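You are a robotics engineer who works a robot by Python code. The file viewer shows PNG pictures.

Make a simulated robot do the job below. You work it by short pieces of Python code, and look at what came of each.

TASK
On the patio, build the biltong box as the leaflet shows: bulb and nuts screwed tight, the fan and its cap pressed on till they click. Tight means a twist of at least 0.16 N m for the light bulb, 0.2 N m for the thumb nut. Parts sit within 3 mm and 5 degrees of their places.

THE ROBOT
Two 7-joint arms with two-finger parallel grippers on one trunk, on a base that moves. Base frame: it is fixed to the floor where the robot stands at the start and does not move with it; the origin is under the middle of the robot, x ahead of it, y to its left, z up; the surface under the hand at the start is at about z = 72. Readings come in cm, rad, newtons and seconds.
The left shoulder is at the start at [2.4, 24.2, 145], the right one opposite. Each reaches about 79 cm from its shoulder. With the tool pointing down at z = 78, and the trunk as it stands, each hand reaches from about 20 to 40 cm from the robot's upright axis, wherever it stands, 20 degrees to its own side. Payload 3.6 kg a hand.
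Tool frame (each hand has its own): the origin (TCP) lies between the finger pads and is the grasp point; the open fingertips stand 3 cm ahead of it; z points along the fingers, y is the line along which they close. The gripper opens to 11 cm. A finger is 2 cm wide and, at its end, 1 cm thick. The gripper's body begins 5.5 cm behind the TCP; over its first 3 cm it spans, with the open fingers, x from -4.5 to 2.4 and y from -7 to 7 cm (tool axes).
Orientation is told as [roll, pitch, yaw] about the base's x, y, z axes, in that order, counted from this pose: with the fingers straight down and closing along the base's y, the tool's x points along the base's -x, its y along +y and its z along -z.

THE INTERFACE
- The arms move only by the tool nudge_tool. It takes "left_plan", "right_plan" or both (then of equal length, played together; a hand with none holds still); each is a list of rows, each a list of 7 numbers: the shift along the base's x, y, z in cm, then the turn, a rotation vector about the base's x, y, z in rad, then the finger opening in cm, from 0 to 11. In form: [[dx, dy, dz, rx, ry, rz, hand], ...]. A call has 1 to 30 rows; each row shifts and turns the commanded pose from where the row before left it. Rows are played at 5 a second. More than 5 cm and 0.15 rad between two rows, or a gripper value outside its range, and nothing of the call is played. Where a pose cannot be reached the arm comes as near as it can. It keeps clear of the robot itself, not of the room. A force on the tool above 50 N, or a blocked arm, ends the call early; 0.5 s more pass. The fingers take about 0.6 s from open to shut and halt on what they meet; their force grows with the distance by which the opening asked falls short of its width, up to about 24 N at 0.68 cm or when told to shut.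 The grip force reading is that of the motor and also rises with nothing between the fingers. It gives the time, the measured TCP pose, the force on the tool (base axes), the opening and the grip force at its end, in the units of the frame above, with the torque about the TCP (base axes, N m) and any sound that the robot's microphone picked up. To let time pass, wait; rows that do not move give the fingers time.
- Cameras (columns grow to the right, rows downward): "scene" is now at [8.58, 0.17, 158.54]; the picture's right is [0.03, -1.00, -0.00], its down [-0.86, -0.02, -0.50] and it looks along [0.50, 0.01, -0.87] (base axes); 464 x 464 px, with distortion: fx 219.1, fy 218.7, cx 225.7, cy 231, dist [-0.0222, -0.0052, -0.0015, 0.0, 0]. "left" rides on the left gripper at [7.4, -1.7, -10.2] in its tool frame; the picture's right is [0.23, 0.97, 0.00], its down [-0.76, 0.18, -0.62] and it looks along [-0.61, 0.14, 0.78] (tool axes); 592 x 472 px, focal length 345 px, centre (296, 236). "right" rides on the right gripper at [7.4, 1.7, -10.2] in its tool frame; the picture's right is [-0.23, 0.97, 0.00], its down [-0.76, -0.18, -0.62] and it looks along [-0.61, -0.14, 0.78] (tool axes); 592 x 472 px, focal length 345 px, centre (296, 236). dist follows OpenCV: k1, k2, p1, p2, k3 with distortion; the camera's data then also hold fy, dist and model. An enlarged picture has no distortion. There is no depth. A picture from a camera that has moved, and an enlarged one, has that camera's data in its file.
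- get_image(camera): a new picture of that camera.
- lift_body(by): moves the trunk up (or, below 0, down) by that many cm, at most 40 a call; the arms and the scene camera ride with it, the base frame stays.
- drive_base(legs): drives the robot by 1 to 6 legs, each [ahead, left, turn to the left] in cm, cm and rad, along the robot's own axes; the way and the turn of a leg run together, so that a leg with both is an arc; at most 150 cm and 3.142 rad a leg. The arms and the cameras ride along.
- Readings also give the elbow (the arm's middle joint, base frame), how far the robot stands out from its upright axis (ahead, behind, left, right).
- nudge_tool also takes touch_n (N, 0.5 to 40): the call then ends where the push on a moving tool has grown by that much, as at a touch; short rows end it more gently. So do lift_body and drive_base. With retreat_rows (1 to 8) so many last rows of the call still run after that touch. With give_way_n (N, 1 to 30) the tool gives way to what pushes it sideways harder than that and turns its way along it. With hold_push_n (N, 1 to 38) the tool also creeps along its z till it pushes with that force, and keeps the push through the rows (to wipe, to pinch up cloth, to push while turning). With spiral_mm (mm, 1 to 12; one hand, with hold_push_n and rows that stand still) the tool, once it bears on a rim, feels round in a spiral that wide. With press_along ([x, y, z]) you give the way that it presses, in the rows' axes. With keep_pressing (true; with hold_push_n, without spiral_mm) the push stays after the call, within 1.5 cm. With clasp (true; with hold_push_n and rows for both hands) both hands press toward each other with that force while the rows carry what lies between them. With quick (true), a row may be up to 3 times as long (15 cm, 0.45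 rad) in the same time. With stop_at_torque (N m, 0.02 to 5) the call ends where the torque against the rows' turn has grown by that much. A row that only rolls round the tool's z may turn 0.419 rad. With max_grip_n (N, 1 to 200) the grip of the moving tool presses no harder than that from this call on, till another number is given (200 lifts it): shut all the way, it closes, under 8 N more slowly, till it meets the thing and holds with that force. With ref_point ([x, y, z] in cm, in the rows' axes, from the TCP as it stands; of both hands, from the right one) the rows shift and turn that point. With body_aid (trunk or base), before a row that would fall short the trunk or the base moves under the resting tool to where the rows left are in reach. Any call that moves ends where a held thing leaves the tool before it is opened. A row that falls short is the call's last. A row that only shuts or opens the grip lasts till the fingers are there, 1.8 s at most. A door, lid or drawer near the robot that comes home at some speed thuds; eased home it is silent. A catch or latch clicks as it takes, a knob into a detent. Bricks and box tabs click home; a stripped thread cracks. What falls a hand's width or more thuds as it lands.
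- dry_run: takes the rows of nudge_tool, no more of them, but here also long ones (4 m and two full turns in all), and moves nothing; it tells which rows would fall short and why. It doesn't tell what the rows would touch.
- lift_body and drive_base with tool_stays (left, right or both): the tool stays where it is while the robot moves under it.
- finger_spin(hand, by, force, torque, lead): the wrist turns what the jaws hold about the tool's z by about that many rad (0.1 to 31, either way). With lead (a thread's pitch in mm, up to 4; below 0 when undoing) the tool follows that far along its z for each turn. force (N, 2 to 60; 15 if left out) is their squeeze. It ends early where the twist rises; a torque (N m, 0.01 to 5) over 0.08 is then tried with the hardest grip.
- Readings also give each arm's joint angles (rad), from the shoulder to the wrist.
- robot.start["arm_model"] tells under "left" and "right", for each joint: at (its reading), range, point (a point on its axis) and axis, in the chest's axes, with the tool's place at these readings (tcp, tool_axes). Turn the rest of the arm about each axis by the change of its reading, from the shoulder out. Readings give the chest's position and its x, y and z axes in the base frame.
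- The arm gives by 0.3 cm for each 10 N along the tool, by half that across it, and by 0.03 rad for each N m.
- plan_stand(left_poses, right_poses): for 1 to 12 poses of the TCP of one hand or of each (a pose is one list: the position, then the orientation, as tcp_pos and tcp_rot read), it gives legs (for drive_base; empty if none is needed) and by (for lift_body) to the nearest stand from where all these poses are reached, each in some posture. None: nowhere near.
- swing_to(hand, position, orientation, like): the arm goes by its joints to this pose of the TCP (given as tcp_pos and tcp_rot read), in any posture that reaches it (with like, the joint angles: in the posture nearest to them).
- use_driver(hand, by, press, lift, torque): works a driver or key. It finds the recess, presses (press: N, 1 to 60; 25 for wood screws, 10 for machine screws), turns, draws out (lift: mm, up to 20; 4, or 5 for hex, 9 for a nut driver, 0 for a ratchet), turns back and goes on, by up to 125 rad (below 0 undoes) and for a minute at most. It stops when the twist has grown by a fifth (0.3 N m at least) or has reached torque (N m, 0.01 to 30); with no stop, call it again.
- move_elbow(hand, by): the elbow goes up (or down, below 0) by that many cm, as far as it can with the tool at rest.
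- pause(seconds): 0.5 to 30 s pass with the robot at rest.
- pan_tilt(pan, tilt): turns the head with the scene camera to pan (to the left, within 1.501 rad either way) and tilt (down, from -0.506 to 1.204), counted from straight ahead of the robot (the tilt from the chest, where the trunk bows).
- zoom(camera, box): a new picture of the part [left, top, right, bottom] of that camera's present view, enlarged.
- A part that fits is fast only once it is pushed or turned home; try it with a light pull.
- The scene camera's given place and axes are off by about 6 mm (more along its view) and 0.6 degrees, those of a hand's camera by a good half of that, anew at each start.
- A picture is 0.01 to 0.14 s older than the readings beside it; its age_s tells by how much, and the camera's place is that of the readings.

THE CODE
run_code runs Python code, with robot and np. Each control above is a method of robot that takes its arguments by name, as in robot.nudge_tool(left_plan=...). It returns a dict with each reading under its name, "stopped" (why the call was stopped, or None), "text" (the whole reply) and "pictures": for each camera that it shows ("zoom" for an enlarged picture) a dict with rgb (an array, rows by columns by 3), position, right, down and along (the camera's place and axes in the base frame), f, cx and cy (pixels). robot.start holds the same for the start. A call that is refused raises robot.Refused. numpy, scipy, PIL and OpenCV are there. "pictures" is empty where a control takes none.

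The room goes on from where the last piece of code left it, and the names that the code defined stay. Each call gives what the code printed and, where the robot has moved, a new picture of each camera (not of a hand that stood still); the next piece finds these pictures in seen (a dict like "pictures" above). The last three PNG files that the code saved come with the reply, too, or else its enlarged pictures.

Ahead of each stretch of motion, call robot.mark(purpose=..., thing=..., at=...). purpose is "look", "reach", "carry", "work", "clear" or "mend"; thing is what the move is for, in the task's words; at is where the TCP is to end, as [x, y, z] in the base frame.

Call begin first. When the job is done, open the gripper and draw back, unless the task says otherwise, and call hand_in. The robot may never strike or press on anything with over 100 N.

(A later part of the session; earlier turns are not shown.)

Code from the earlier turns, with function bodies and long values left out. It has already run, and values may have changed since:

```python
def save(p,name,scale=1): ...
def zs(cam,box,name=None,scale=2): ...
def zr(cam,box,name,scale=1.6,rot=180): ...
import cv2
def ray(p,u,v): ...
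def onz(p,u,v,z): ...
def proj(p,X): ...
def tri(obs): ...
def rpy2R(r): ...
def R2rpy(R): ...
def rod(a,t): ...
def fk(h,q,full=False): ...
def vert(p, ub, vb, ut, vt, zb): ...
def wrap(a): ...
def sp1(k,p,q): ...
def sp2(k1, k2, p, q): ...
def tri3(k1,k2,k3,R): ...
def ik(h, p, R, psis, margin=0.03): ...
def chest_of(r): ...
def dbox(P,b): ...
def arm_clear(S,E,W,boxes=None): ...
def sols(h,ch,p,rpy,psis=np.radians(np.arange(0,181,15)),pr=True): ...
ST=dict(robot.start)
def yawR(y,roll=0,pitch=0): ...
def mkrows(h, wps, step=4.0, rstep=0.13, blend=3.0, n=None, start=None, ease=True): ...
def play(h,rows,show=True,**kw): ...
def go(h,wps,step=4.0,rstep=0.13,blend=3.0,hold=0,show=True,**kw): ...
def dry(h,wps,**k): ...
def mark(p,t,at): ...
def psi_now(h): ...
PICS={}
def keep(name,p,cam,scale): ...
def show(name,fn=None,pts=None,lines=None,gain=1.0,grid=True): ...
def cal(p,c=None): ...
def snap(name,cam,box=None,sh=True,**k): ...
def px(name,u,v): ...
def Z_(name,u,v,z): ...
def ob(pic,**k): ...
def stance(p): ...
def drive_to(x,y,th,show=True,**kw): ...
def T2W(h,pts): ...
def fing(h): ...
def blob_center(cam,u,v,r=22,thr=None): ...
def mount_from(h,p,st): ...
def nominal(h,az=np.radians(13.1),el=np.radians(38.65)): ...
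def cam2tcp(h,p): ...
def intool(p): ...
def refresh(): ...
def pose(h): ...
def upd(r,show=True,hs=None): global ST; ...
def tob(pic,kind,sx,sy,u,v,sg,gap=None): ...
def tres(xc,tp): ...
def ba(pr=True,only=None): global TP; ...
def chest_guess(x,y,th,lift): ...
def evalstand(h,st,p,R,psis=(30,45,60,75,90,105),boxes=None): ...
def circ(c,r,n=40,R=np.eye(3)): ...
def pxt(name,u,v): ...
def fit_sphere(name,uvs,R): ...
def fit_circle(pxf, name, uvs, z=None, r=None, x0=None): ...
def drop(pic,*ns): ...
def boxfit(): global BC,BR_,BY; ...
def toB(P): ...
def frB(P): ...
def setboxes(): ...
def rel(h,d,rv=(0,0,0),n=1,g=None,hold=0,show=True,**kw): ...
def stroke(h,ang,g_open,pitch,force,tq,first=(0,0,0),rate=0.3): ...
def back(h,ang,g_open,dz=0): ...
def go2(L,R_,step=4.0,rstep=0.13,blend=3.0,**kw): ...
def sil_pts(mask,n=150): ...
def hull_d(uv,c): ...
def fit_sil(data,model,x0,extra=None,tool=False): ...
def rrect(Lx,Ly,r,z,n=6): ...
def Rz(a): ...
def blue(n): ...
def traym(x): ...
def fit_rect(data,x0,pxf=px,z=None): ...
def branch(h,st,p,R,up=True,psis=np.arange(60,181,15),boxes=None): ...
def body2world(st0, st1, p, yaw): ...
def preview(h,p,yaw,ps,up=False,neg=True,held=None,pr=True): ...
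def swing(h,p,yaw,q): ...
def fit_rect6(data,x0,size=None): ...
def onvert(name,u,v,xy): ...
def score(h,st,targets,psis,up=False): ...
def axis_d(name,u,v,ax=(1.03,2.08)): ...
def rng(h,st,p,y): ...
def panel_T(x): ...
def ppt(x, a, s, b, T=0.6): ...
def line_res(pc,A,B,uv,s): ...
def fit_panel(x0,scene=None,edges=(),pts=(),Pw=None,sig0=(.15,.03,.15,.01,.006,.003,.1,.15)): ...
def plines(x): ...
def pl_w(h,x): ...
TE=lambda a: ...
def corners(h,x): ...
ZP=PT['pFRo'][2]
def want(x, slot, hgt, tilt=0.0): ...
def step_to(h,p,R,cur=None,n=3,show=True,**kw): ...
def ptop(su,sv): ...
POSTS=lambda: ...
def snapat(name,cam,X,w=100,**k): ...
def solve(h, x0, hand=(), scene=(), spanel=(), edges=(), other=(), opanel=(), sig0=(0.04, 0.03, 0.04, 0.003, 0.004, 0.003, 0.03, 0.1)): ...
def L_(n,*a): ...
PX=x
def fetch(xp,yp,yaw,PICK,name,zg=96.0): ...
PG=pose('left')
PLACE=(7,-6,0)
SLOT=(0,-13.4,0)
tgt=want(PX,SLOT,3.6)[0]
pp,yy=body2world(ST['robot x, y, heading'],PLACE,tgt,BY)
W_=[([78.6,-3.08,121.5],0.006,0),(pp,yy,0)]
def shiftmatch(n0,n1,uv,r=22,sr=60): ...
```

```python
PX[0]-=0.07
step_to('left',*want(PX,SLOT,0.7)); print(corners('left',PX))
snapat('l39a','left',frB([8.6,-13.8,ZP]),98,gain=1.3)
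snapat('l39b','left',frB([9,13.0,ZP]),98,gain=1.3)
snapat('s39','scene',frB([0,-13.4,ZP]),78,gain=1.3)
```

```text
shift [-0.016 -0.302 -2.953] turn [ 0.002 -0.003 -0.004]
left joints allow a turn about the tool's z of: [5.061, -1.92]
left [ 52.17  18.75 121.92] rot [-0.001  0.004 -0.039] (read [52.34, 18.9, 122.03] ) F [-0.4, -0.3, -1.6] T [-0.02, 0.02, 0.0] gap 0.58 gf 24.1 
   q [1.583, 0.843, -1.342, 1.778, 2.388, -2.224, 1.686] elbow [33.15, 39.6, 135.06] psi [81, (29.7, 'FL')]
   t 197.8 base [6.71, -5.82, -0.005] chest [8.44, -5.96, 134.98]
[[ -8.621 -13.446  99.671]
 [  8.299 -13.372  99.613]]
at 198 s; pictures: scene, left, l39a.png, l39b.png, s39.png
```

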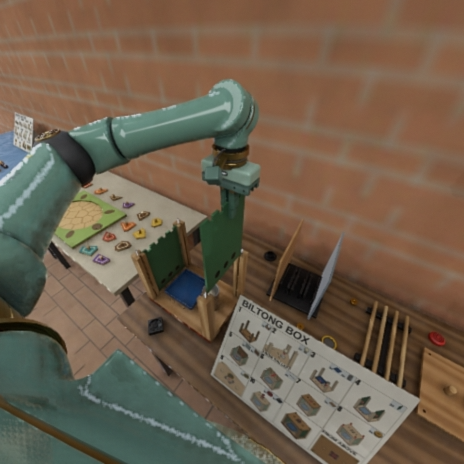

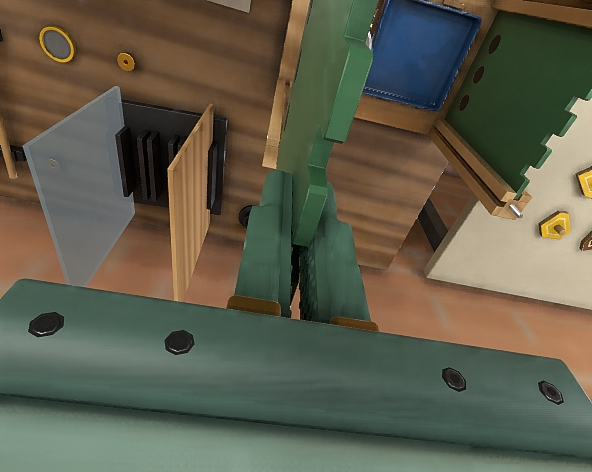

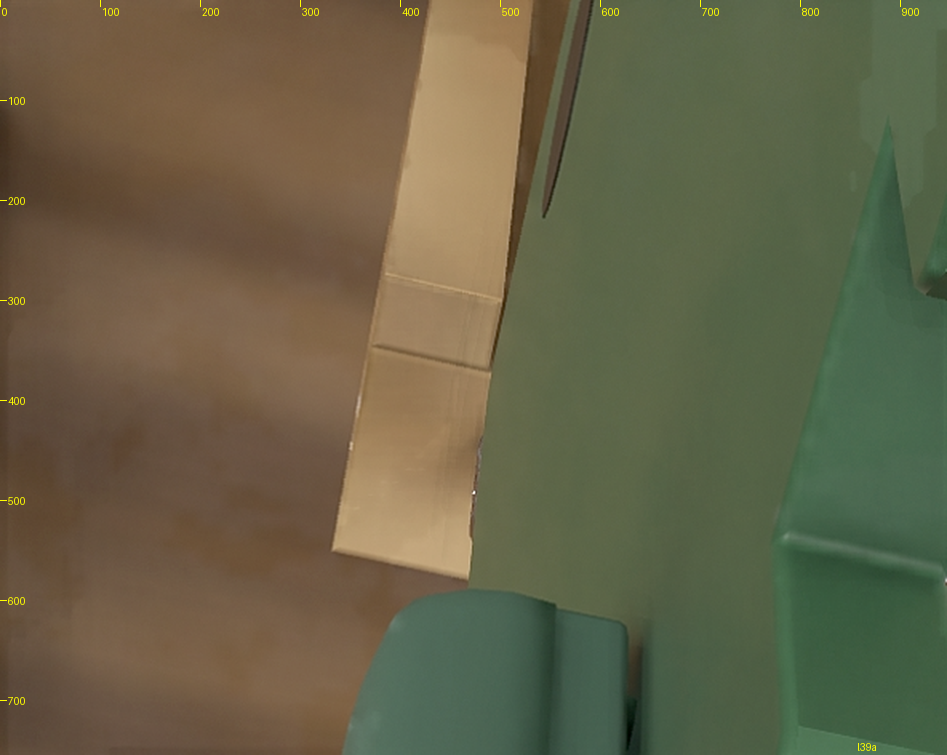

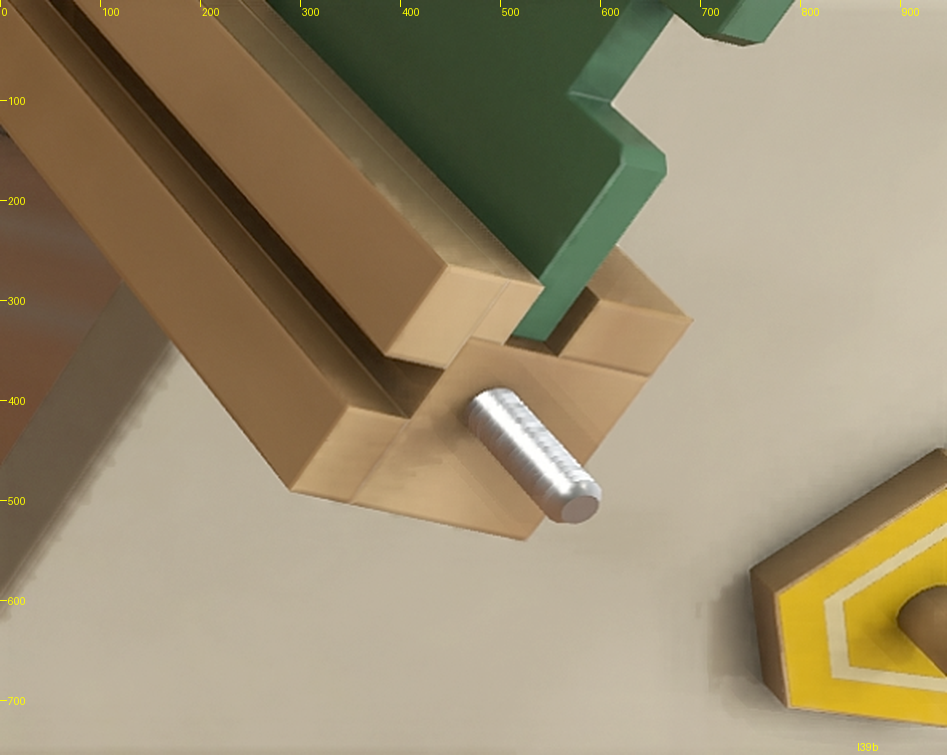

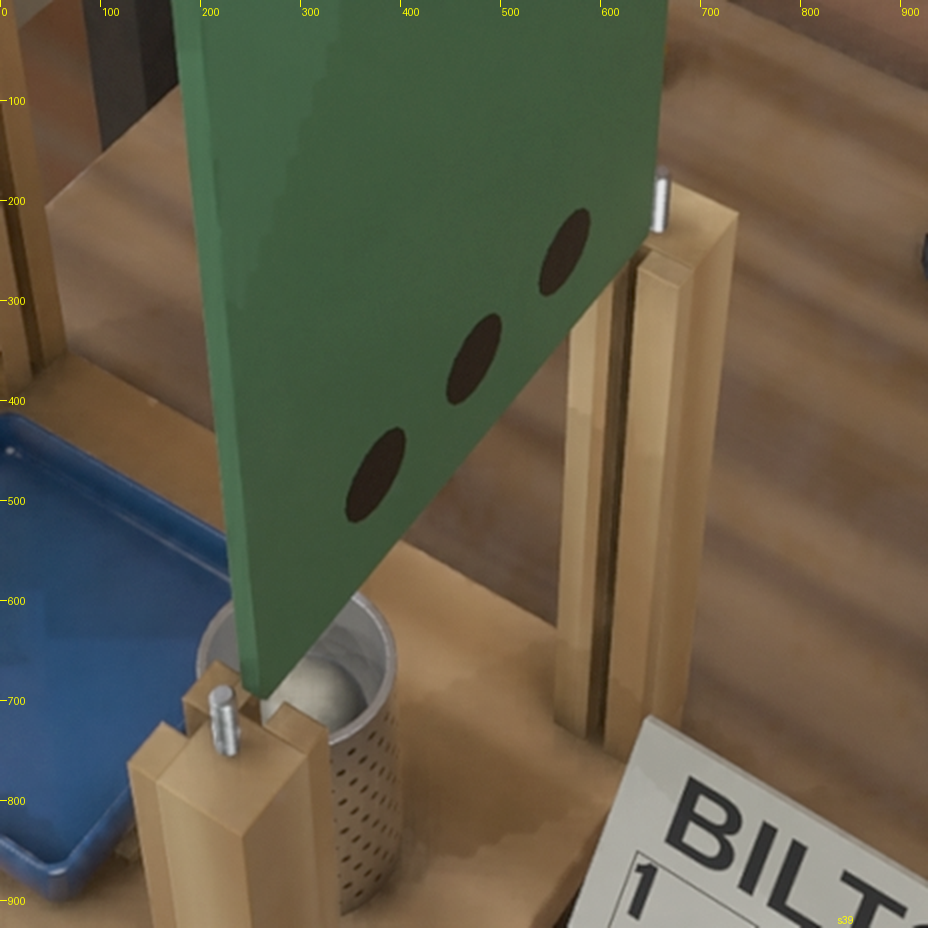

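```python
hand=L_('l39a',(7.8,-15),(383,272),(7.8,-13.76),(502,298),(8.6,-13.76),(490,371),(8.6,-15),(371,346),(11,-15),(331,549))+L_('l39b',(7.8,11.8),(446,263),(7.8,13.04),(545,287),(9.04,11.8),(384,354),(9.04,12.6),(445,369),(9.76,12.6),(410,418),(11,11.8),(289,490),(11,15),(526,541),(7.8,15),(695,320))
scn=L_('s39',(-11,-15),(242,836),(-11,-11.8),(128,767),(-9.76,-11.8),(162,722),(-7.8,-11.8),(215,660),(-7.8,-13.76),(286,702),(-7.8,-15),(328,728),(7.8,-15),(679,287),(7.8,-13.76),(638,266),(11,-15),(738,213))
sp=L_('s39',(1,-1,1),(265,700),(1,1,1),(243,688),(-1,-1,1),(652,227))
EB=[('l38c',(1,-1,1),(-1,-1,1),[(356,3),(199,750)]),('l39a',(1,-1,1),(-1,-1,1),[(570,5),(533,195),(505,310)]),('l39a',(-1,-1,0),(-1,-1,1),[(485,410),(468,580)])]
x,cur=solve('left',PX,hand,scn,sp,EB)
```

```text
corners [[-8.527, -13.529, 1.065], [8.401, -13.449, 1.039]] sd [0.04  0.024 0.073 0.044 0.013 0.058]
panel [ 1.695  0.003 -1.397  0.001 -0.003 -0.003 16.927 23.626] tool corr [ 0.041 -0.069  0.128 -0.001 -0.     0.001] worst 2.4 79 rms 0.59
at 198 s; pictures: none, as the robot has not moved
```

```python
PX=x
def fine(h,x,cur,slot,hgt,n=2,**kw):
    # only shift and yaw, about the middle of the lower edge
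    p,R=cur; A=p+R@ppt(x,1,0,1); B=p+R@ppt(x,-1,0,1); M=(A+B)/2
    dyaw=wrap(BY+slot[2]-np.arctan2(*(B-A)[1::-1])); Rn=Rz(dyaw)@R
    return step_to(h,frB([slot[0],slot[1],ZP+hgt])-Rn@ppt(x,0,0,1),Rn,cur=cur,n=n,**kw)
fine('left',PX,cur,SLOT,0.35); print(corners('left',PX))
snapat('l40a','left',frB([8.6,-13.8,ZP]),98,gain=1.3)
snapat('l40b','left',frB([9,13.0,ZP]),98,gain=1.3,sh=False)
snapat('s40','scene',frB([0,-13.4,ZP]),78,gain=1.3)
def track(L,m,sr=60,qmin=0.85):
    out=[]
    for n,k,uv in L:
        if n in m:
            d,q=shiftmatch(n,m[n],uv,16,sr)
            if q>=qmin: out.append((m[n],k,np.array(uv)+d))
            print(k,d,q,end='; ')
    print(); return out
hand2=track(hand,{'l39a':'l40a','l39b':'l40b'}); scn2=track(scn,{'s39':'s40'},8)
```

```text
shift [ 0.067  0.078 -0.702] turn [ 0.    -0.    -0.005]
left joints allow a turn about the tool's z of: [5.061, -1.92]
left [ 52.18  18.84 121.19] rot [-0.001  0.003 -0.048] (read [52.23, 18.81, 121.23] ) F [0.1, 0.7, -1.5] T [0.0, -0.03, -0.01] gap 0.58 gf 23.7 
   q [1.559, 0.846, -1.337, 1.784, 2.361, -2.21, 1.667] elbow [33.26, 39.92, 134.11] psi [81, (29.4, 'FL')]
   t 198.6 base [6.71, -5.82, -0.005] chest [8.42, -5.78, 135.19]
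[[ -8.537 -13.251  98.965]
 [  8.391 -13.327  98.961]]
(7.8, -15) [ 11 -49] 0.97; (7.8, -13.76) [  6 -30] 0.97; (8.6, -13.76) [0 8] 0.91; (8.6, -15) [1 8] 0.95; (11, -15) [ 1 11] 1.0; (7.8, 11.8) [5 5] 0.99; (7.8, 13.04) [7 5] 0.99; (9.04, 11.8) [4 7] 1.0; (9.04, 12.6) [5 7] 1.0; (9.76, 12.6) [4 8] 0.98; (11, 11.8) [2 9] 0.99; (11, 15) [7 8] 0.99; (7.8, 15) [11  4] 0.97; 
(-11, -15) [0 0] 1.0; (-11, -11.8) [0 0] 1.0; (-9.76, -11.8) [0 0] 1.0; (-7.8, -11.8) [0 0] 0.97; (-7.8, -13.76) [3 3] 0.8; (-7.8, -15) [0 0] 0.98; (7.8, -15) [ 8 -8] 0.68; (7.8, -13.76) [1 0] 0.93; (11, -15) [0 0] 1.0;
at 199 s; pictures: scene, left, l40a.png, s40.png
```

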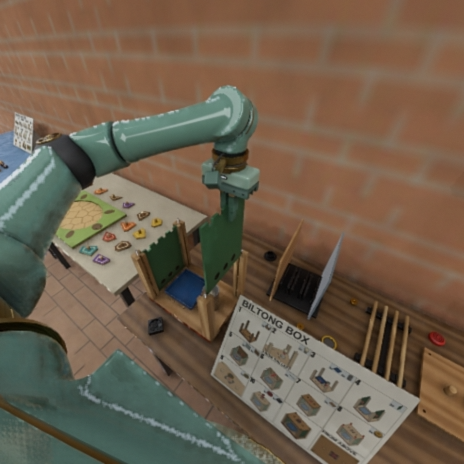

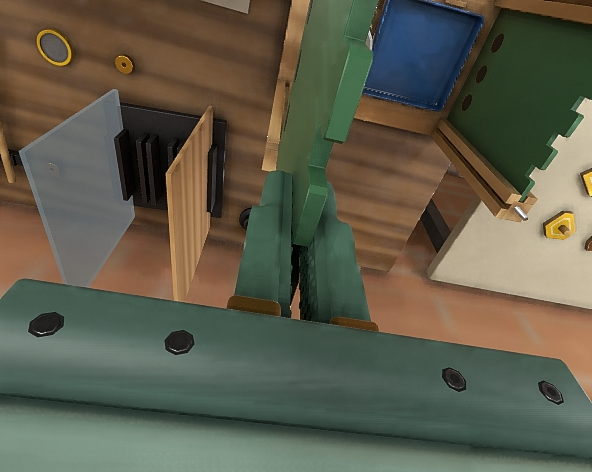

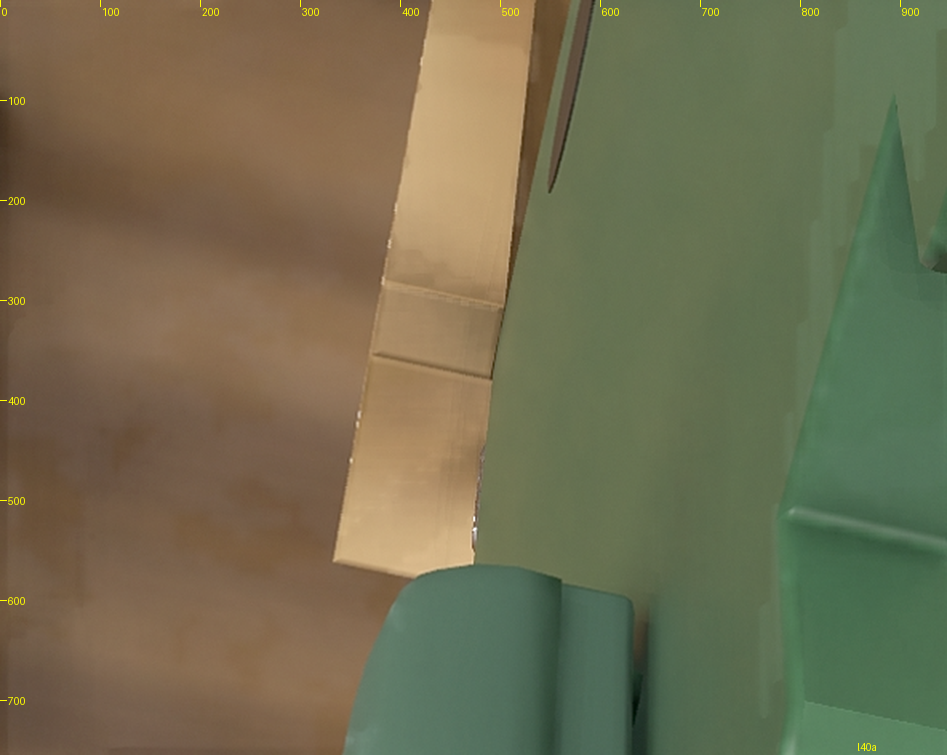

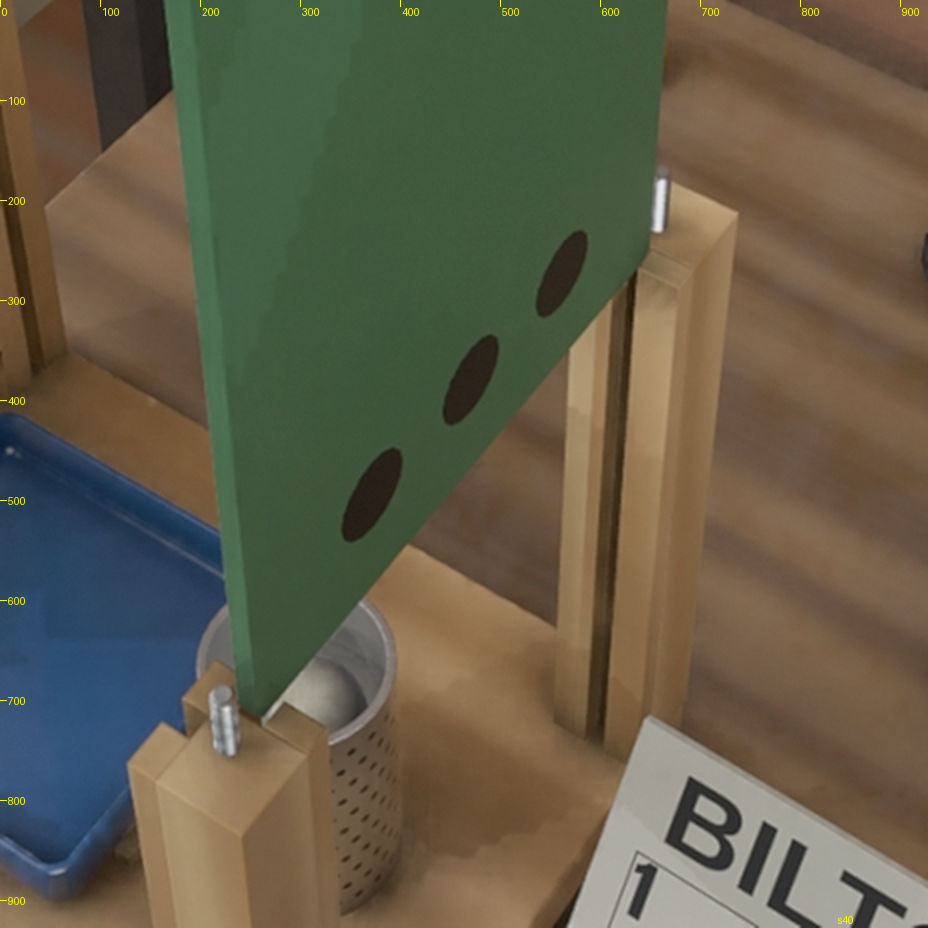

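```python
hand2=[o for o in hand2 if o[1] not in((7.8,-15),(7.8,-13.76))]+L_('l40a',(7.8,-15),(384,280),(7.8,-13.76),(503,306))
d1,d2=shiftmatch('s39','s40',(565,252),40,30),shiftmatch('s39','s40',(376,475),45,30); print(d1,d2)
sp=L_('s40',(1,-1,1),(261,720),(1,1,1),(239,708),(-1,-1,1),(649,249))
EB=[('l38c',(1,-1,1),(-1,-1,1),[(356,3),(199,750)]),('l39a',(1,-1,1),(-1,-1,1),[(570,5),(533,195),(505,310)]),('l39a',(-1,-1,0),(-1,-1,1),[(485,410),(468,580)])]
x,cur=solve('left',PX,hand2,scn2,sp,EB)
```

```text
(array([-3, 22]), 1.0) (array([-4, 20]), 1.0)
corners [[-8.557, -13.38, 0.181], [8.384, -13.448, 0.175]] sd [0.04  0.023 0.073 0.044 0.013 0.059]
panel [ 1.704 -0.003 -1.392  0.    -0.002 -0.004 16.941 23.658] tool corr [-0.006 -0.104  0.032 -0.001 -0.001  0.   ] worst 2.5 75 rms 0.56
at 199 s; pictures: none, as the robot has not moved
```

```python
PX=x
r=play('left',[[0.08,0.015,-0.03,0,0,0,0]]+[[0,0,-0.12,0,0,0,0]]*3+[[0,0,-0.3,0,0,0,0]]*4,touch_n=2); print(corners('left',PX))
snapat('s41','scene',frB([0,-13.4,ZP]),78,gain=1.3)
```

```text
left joints allow a turn about the tool's z of: [5.061, -1.92]
left [ 52.27  18.74 119.52] rot [-0.001  0.003 -0.05 ] (read [52.33, 18.91, 119.52] ) F [-0.3, 0.1, -1.3] T [0.01, -0.04, 0.02] gap 0.58 gf 23.5 
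   q [1.515, 0.848, -1.33, 1.789, 2.309, -2.178, 1.644] elbow [32.93, 39.99, 133.26] psi [81, (28.4, 'FL')]
   t 200.6 base [6.71, -5.82, -0.005] chest [8.42, -5.77, 135.19]
[[ -8.459 -13.339  97.261]
 [  8.482 -13.439  97.254]]
at 201 s; pictures: scene, left, s41.png
```

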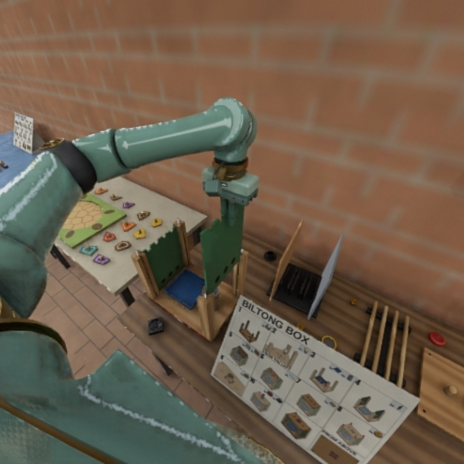

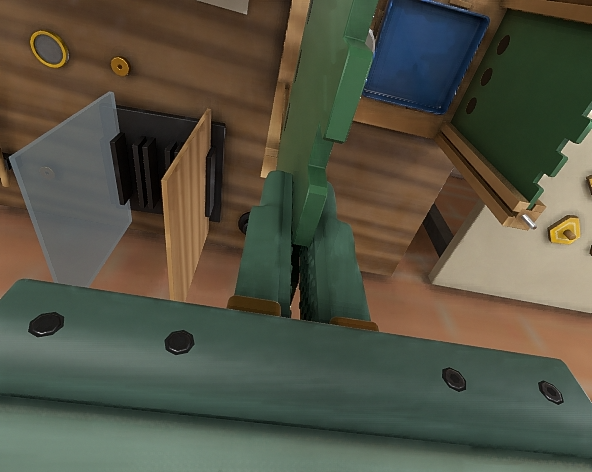

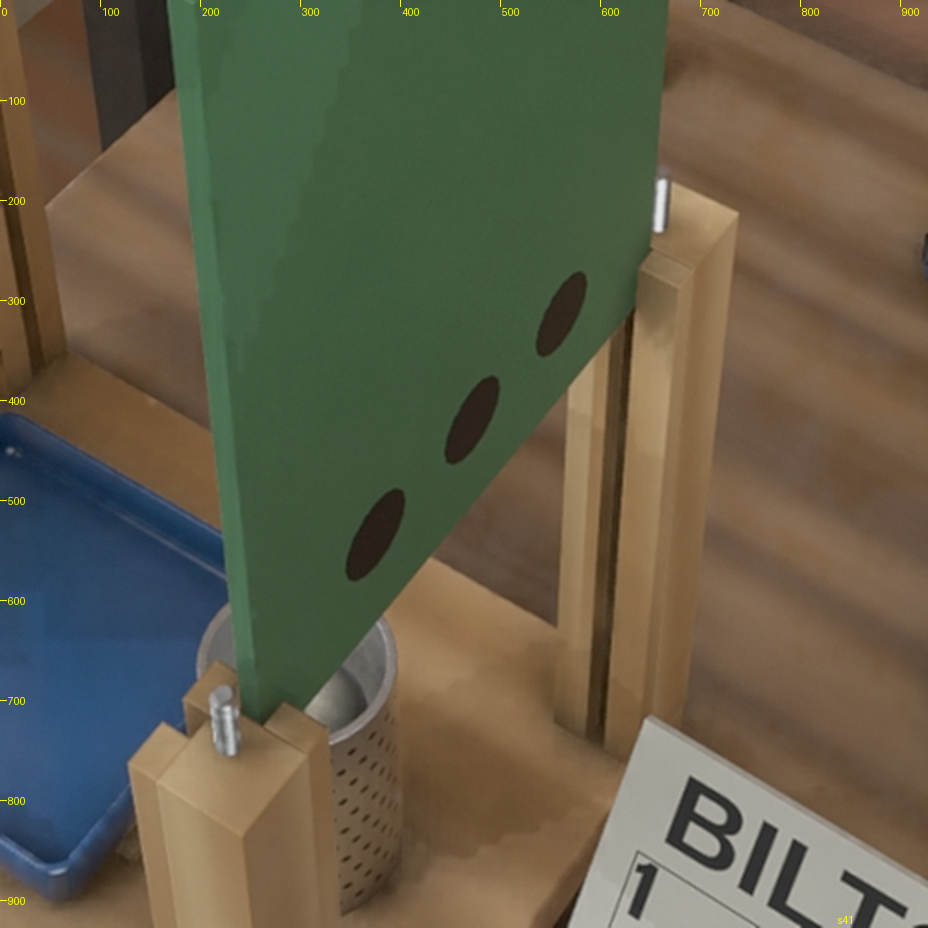

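```python
def slide_down(x,lat=(0,0),rz=0.0):
    z=corners('left',x)[:,2].mean(); n=int(z-74.9-1.2)
    r=play('left',[[lat[0]/n,lat[1]/n,-1.0,0,0,rz/n,0]]*n+[[0,0,-0.4,0,0,0,0]]*8,touch_n=4); print(corners('left',x)); return r
r=slide_down(PX,rz=0.003)
```

```text
STOPPED: stopped in row 26 (left hand): the force on the tool changed by as much as was asked; the commanded pose now lies on the row's line, as far along as the tool got
left joints allow a turn about the tool's z of: [4.189, -1.745] | stopped in row 26 (left hand): the force on the tool changed by as much as was asked; the commanded pose now lies on the row's line, as far along as the tool got
left [52.27 18.73 97.29] rot [-0.001  0.002 -0.045] (read [52.3, 18.86, 97.17] ) F [0.1, 0.1, -1.7] T [-0.03, -0.03, -0.02] gap 0.58 gf 24.1 
   q [0.997, 0.754, -1.288, 1.602, 1.653, -1.721, 1.293] elbow [30.81, 37.33, 121.35] psi [79, (11.6, 'BR')]
   t 210.5 base [6.72, -5.82, -0.005] chest [8.4, -5.78, 135.16]
[[ -8.446 -13.377  75.031]
 [  8.495 -13.407  75.032]]
at 211 s; pictures: scene, left
```

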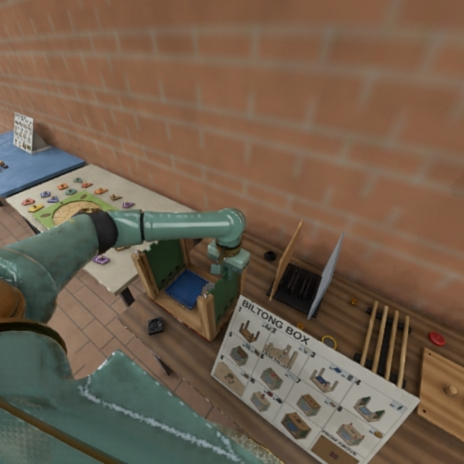

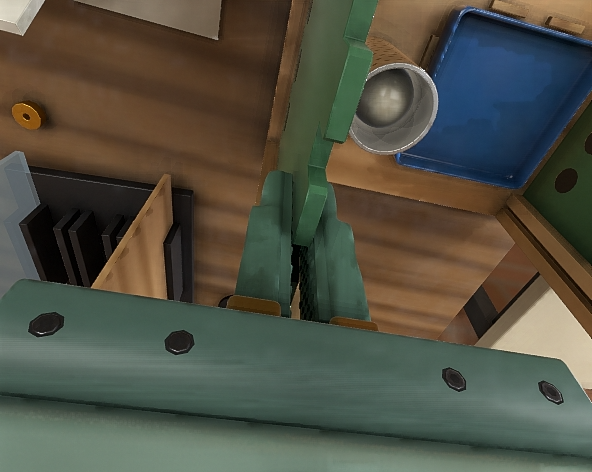

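```python
mark('clear','side panel',[52.3,18.7,105])
fetch(77.03,6.85,0.009,(10,-2,-0.6),'back panel')
snap('l42','left',[200,0,430,330],gain=1.2)
```

```text
left joints allow a turn about the tool's z of: [4.363, -1.745]
left [ 77.15   6.84 101.6 ] rot [-0.     0.001  0.012] (read [77.24, 6.97, 101.5] ) F [0.0, 0.2, -0.2] T [0.01, 0.02, -0.03] gap 2.22 gf 0.1 
   q [1.103, 0.916, -1.189, 1.152, 1.824, -1.702, 1.312] elbow [54.92, 24.97, 125.45] psi [81, (12.4, 'wall')]
   t 217.4 base [10.13, -2.3, -0.583] chest [11.36, -2.88, 135.2]
at 217 s; pictures: scene, right, left, l42.png
```

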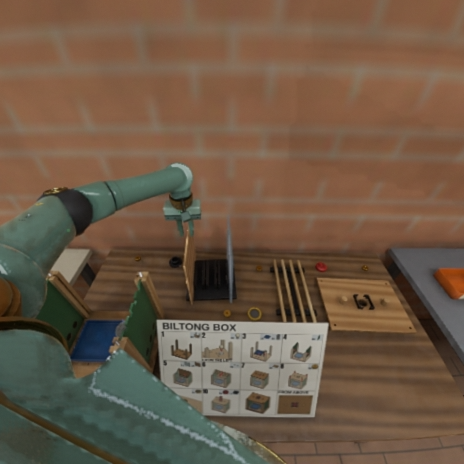

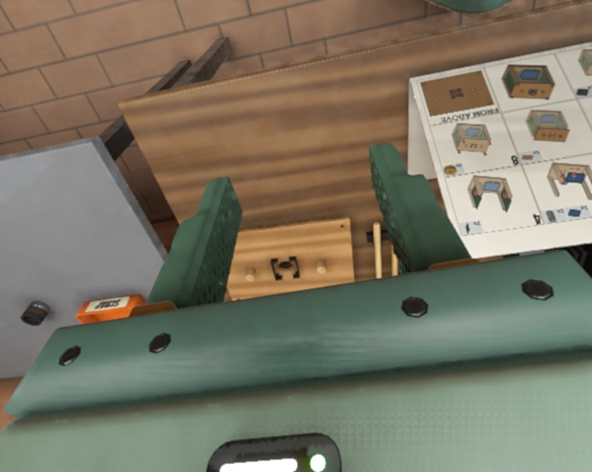

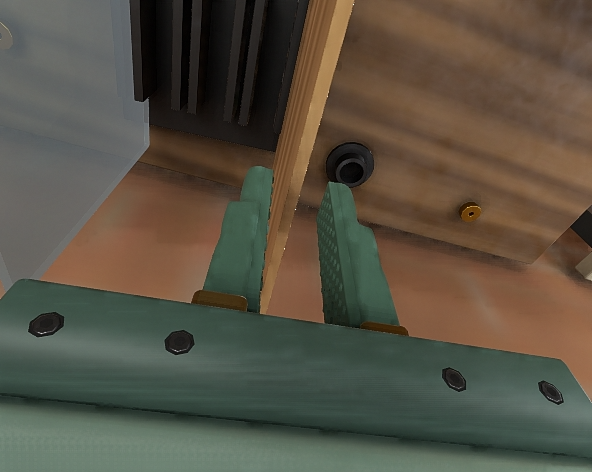

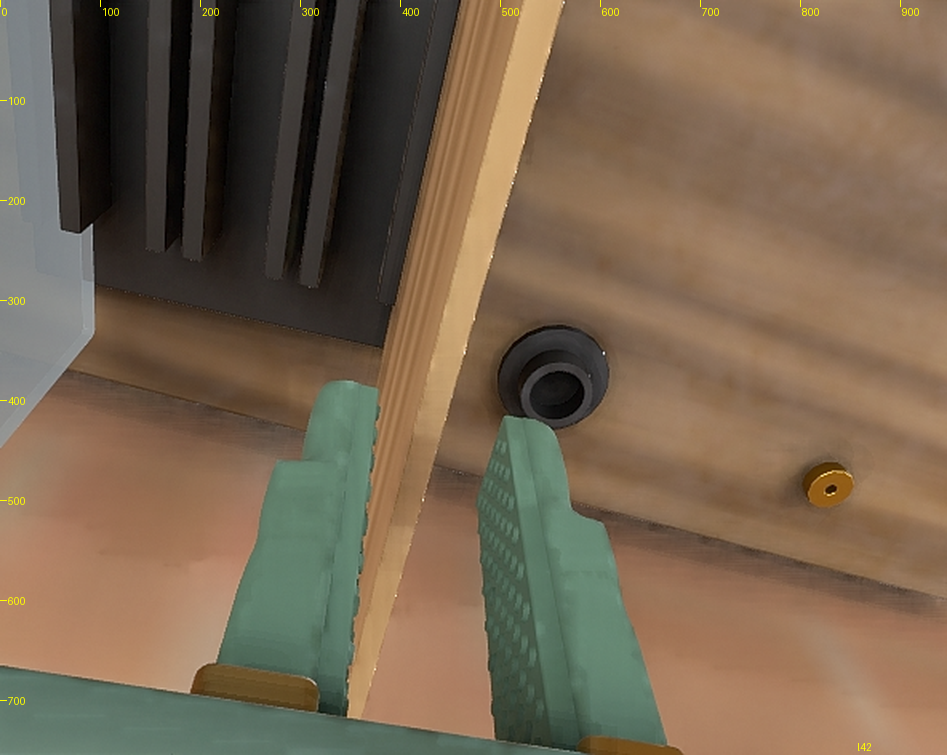

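```python
print([np.round(Z_('l42',*uv,97.25),2) for uv in [(542,2),(431,400),(352,715)]])
go('left',[([77.03,6.86,95.9],0.009,2.0)],step=2.5,show=False)
play('left',[[0,0,0,0,0,0,1.0],[0,0,0,0,0,0,0],[0,0,0,0,0,0,0]])
PG=pose('left')
PX=np.array([PG[0][0]-77.03,0.003,PG[0][2]-97.25,0.0005,0,-0.0035,24.96,23.66])
PLACE=(7,8,0); SLOT=(9.4,0,-np.pi/2); tgt=want(PX,SLOT,3.6)[0]
mark('carry','back panel',want(PX,SLOT,-24)[0])
pp,yy=body2world(ST['robot x, y, heading'],PLACE,tgt,BY-np.pi/2); print(pp,yy)
go('left',[([PG[0][0],PG[0][1],101],None,0)],step=2.5,show=False)
W_=[([76.9,6.8,122],0.006,0),(pp,yy,0)]
dry('left',W_)
```

```text
[array([70.13,  6.81, 97.25]), array([76.92,  6.79, 97.25]), array([86.84,  6.99, 97.25])]
left joints allow a turn about the tool's z of: [4.189, -1.745]
left [77.1   6.82 95.83] rot [ 0.001 -0.001  0.008] (read [77.11, 6.99, 95.92] ) F [-0.2, 0.4, 0.0] T [-0.02, -0.02, 0.0] gap 0.59 gf 23.3 
   q [1.016, 0.843, -1.183, 1.023, 1.731, -1.557, 1.196] elbow [54.6, 23.24, 123.13] psi [82, (10.4, 'rack')]
   t 220.0 base [10.13, -2.3, -0.583] chest [11.37, -2.88, 135.19]
[ 67.828 -11.94  124.617] -2.1938952745601052
24 rows: every row is in reach
at 221 s; pictures: scene, left
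```

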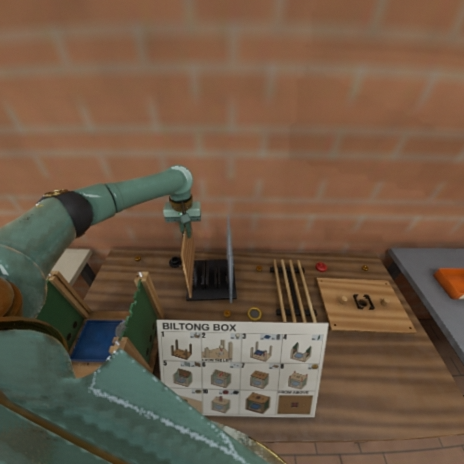

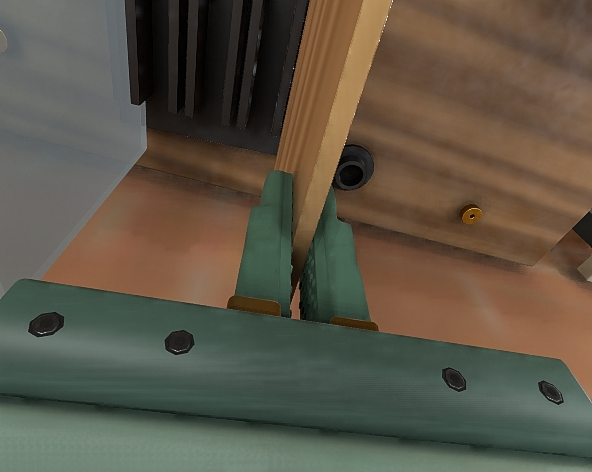

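```python
r=go('left',W_,show=False)
r=drive_to(*PLACE); print(corners('left',PX))
snap('s43','scene',[150,110,330,290],lines=pl_w('left',PX)[:4]); P43=pose('left')
snap('l43','left',[230,0,400,180],gain=1.2,lines=pl_w('left',PX)[:4])
```

```text
left [ 61.09  31.41 124.52] rot [-0.004  0.002 -1.614] (read [61.2, 31.57, 124.42] ) F [0.0, -0.3, -1.4] T [0.0, -0.03, 0.01] gap 0.59 gf 23.5 
   q [1.543, 0.579, -1.168, 1.319, 2.375, -2.463, 0.052] elbow [38.7, 47.14, 134.38] psi [71, (28.2, 'FL')]
right [ 36.77 -23.06 119.8 ] rot [ 0.003 -0.002  0.55 ] (read [36.64, -23.04, 119.9] ) F [-0.8, 0.4, -0.2] T [0.01, 0.01, -0.01] gap 6.0 gf 0.1 
   q [1.698, 1.375, -1.51, 2.395, 2.37, -2.033, 1.145] elbow [18.79, -45.93, 136.02] psi [87, (33.7, 'leaf1')]
   t 228.6 base [6.75, 8.81, -0.013] chest [8.53, 8.26, 135.23]
[[  9.916  12.236 102.304]
 [  9.928 -12.724 102.261]]
at 229 s; pictures: scene, right, left, s43.png, l43.png
```

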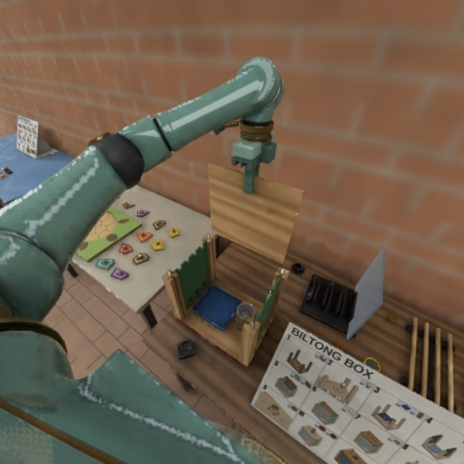

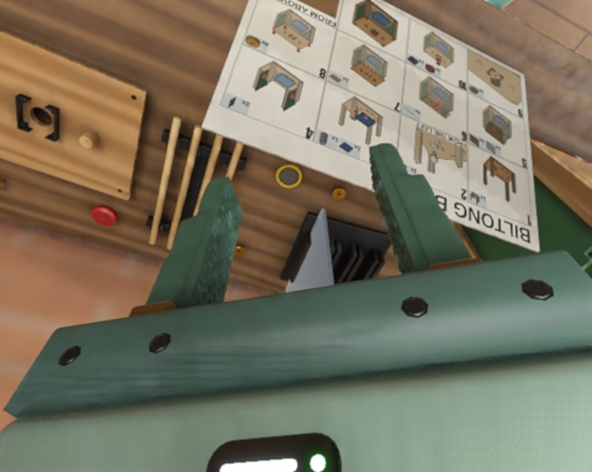

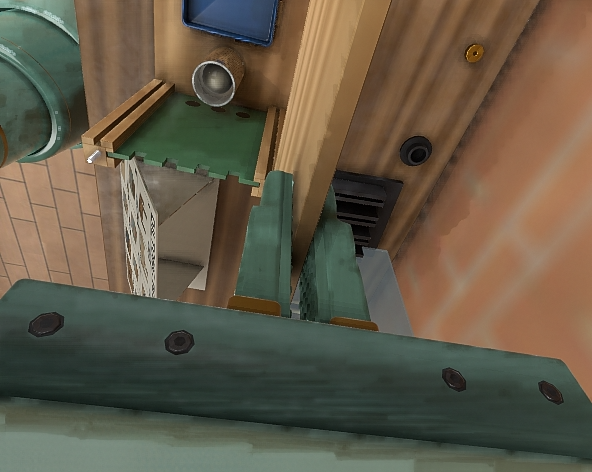

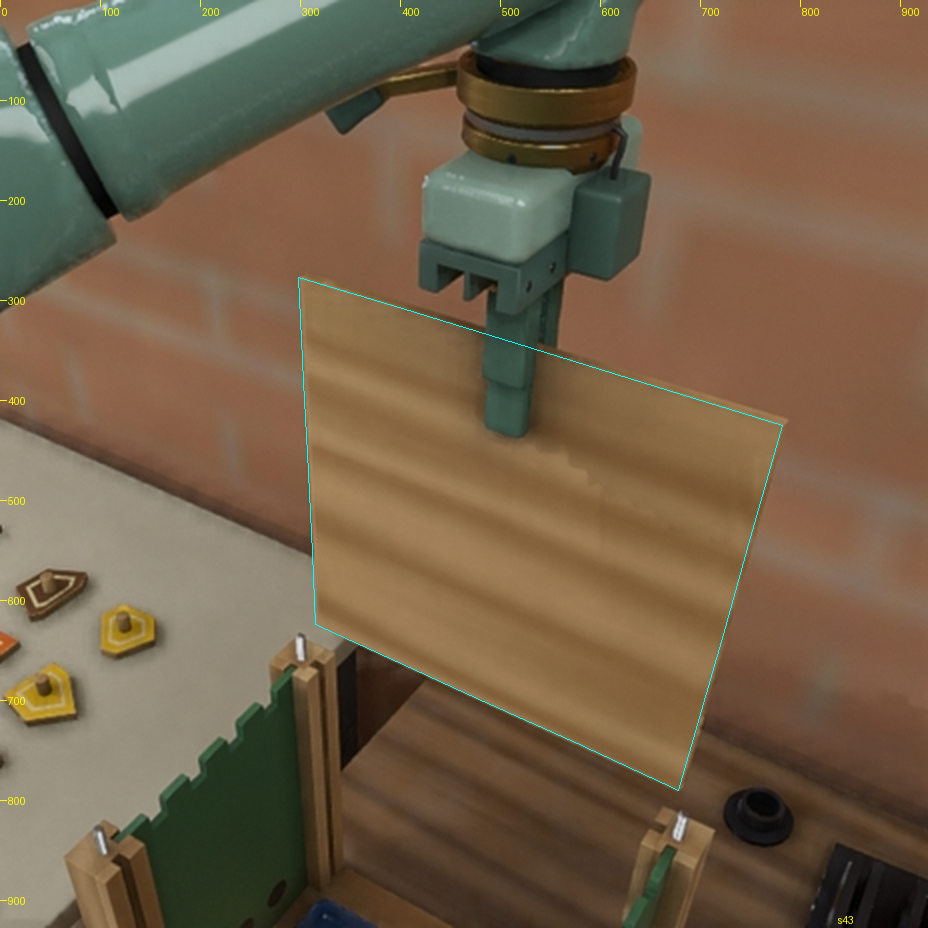

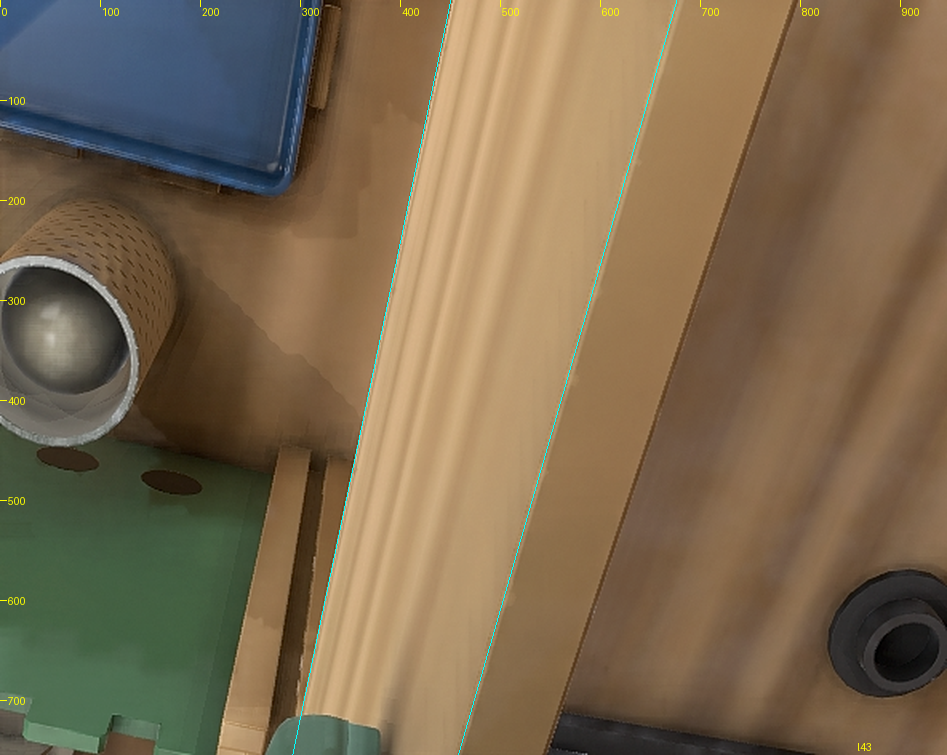

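```python
step_to('left',*want(PX,SLOT,0.75)); print(corners('left',PX))
snap('l44a','left',[225,110,335,198],gain=1.2)
snapat('l44b','left',frB([-9.4,-13.4,ZP]),98,gain=1.2)
snapat('s44','scene',frB([9.4,0,ZP]),104,gain=1.3)
```

```text
shift [-0.616  0.307 -2.754] turn [-0.002 -0.005 -0.001]
left joints allow a turn about the tool's z of: [3.316, -3.665]
left [ 60.31  31.84 121.72] rot [-0.003  0.002 -1.615] (read [60.36, 31.82, 121.71] ) F [0.8, 0.6, -2.2] T [0.04, -0.02, 0.03] gap 0.59 gf 23.6 
   q [1.47, 0.614, -1.147, 1.389, 2.306, -2.41, 0.033] elbow [37.86, 48.23, 132.49] psi [70, (26.3, 'FL')]
   t 230.4 base [6.76, 8.8, -0.013] chest [8.83, 8.42, 135.23]
[[  9.152  12.631  99.506]
 [  9.146 -12.329  99.464]]
at 230 s; pictures: scene, left, l44a.png, l44b.png, s44.png
```

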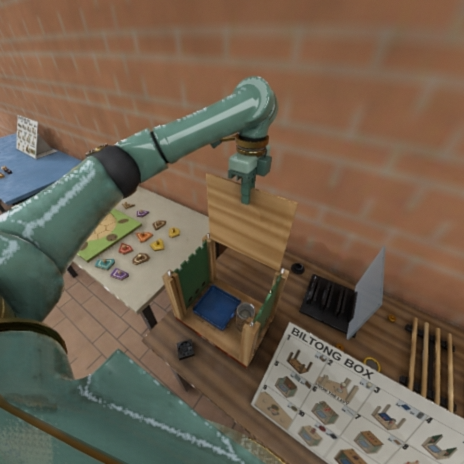

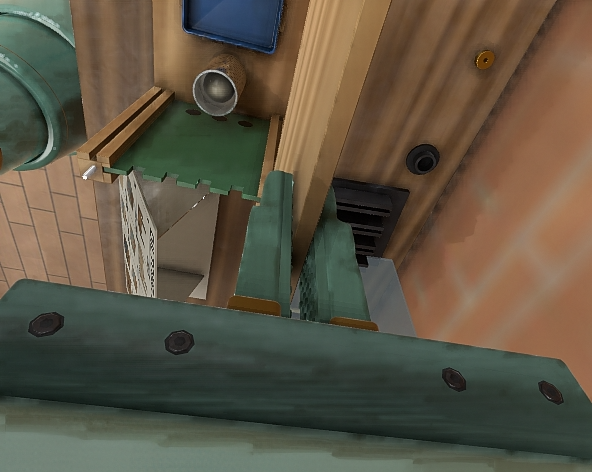

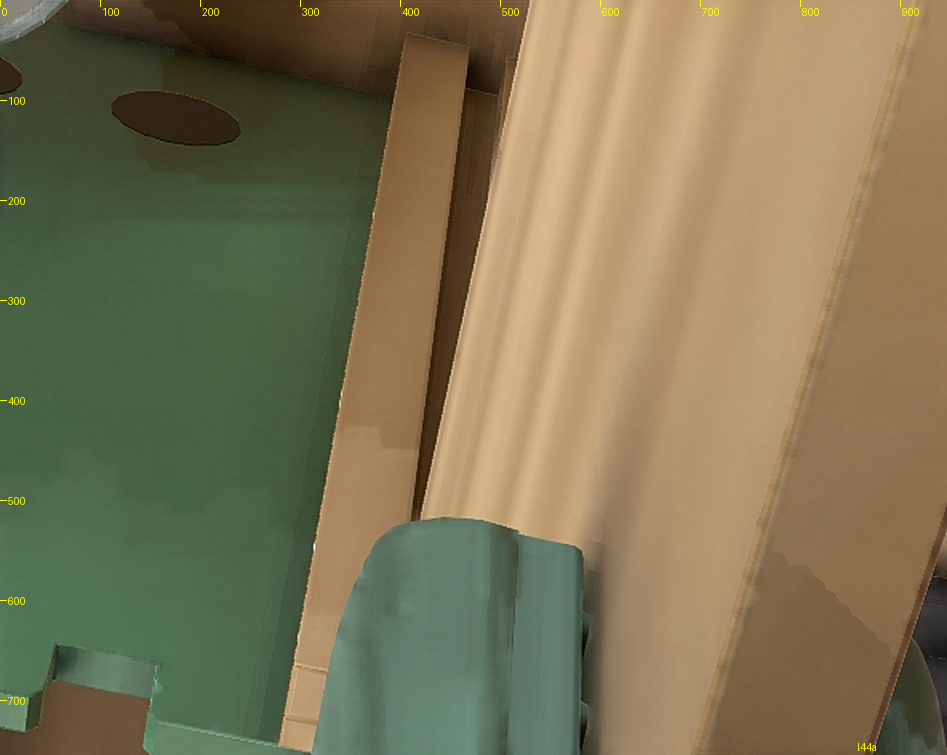

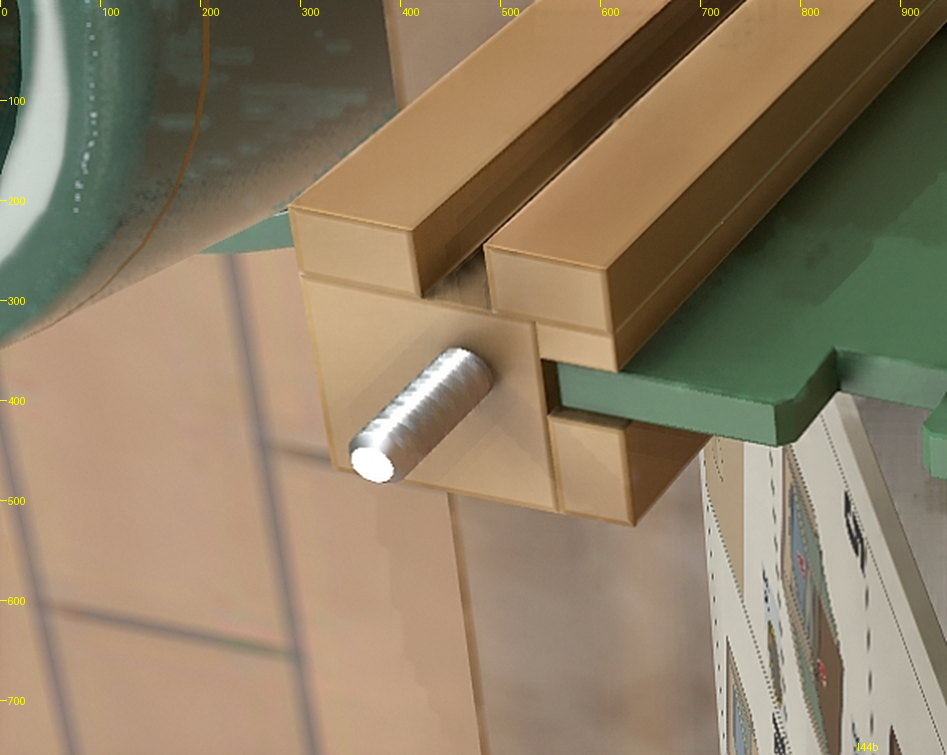

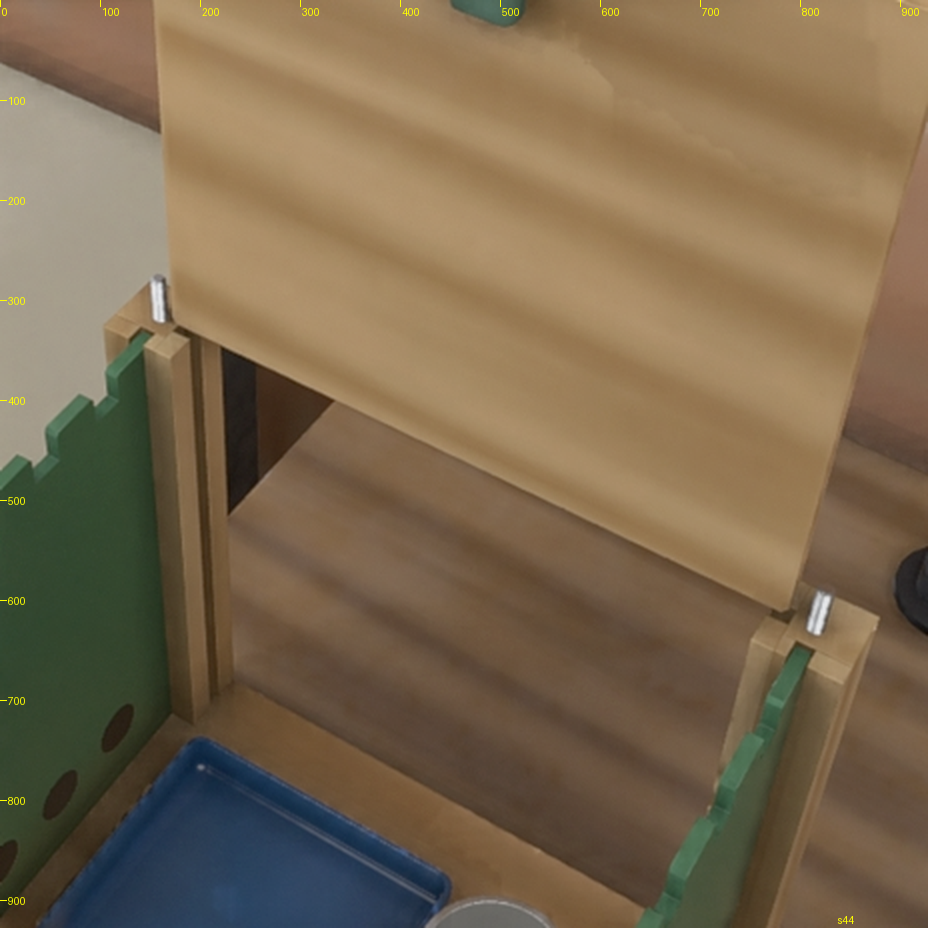

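```python
snapat('s44a','scene',frB([9.4,12.6,ZP]),40,gain=1.2)
snapat('s44b','scene',frB([9.4,-12.6,ZP]),40,gain=1.2)
```

```text
at 230 s; pictures: s44a.png, s44b.png
```

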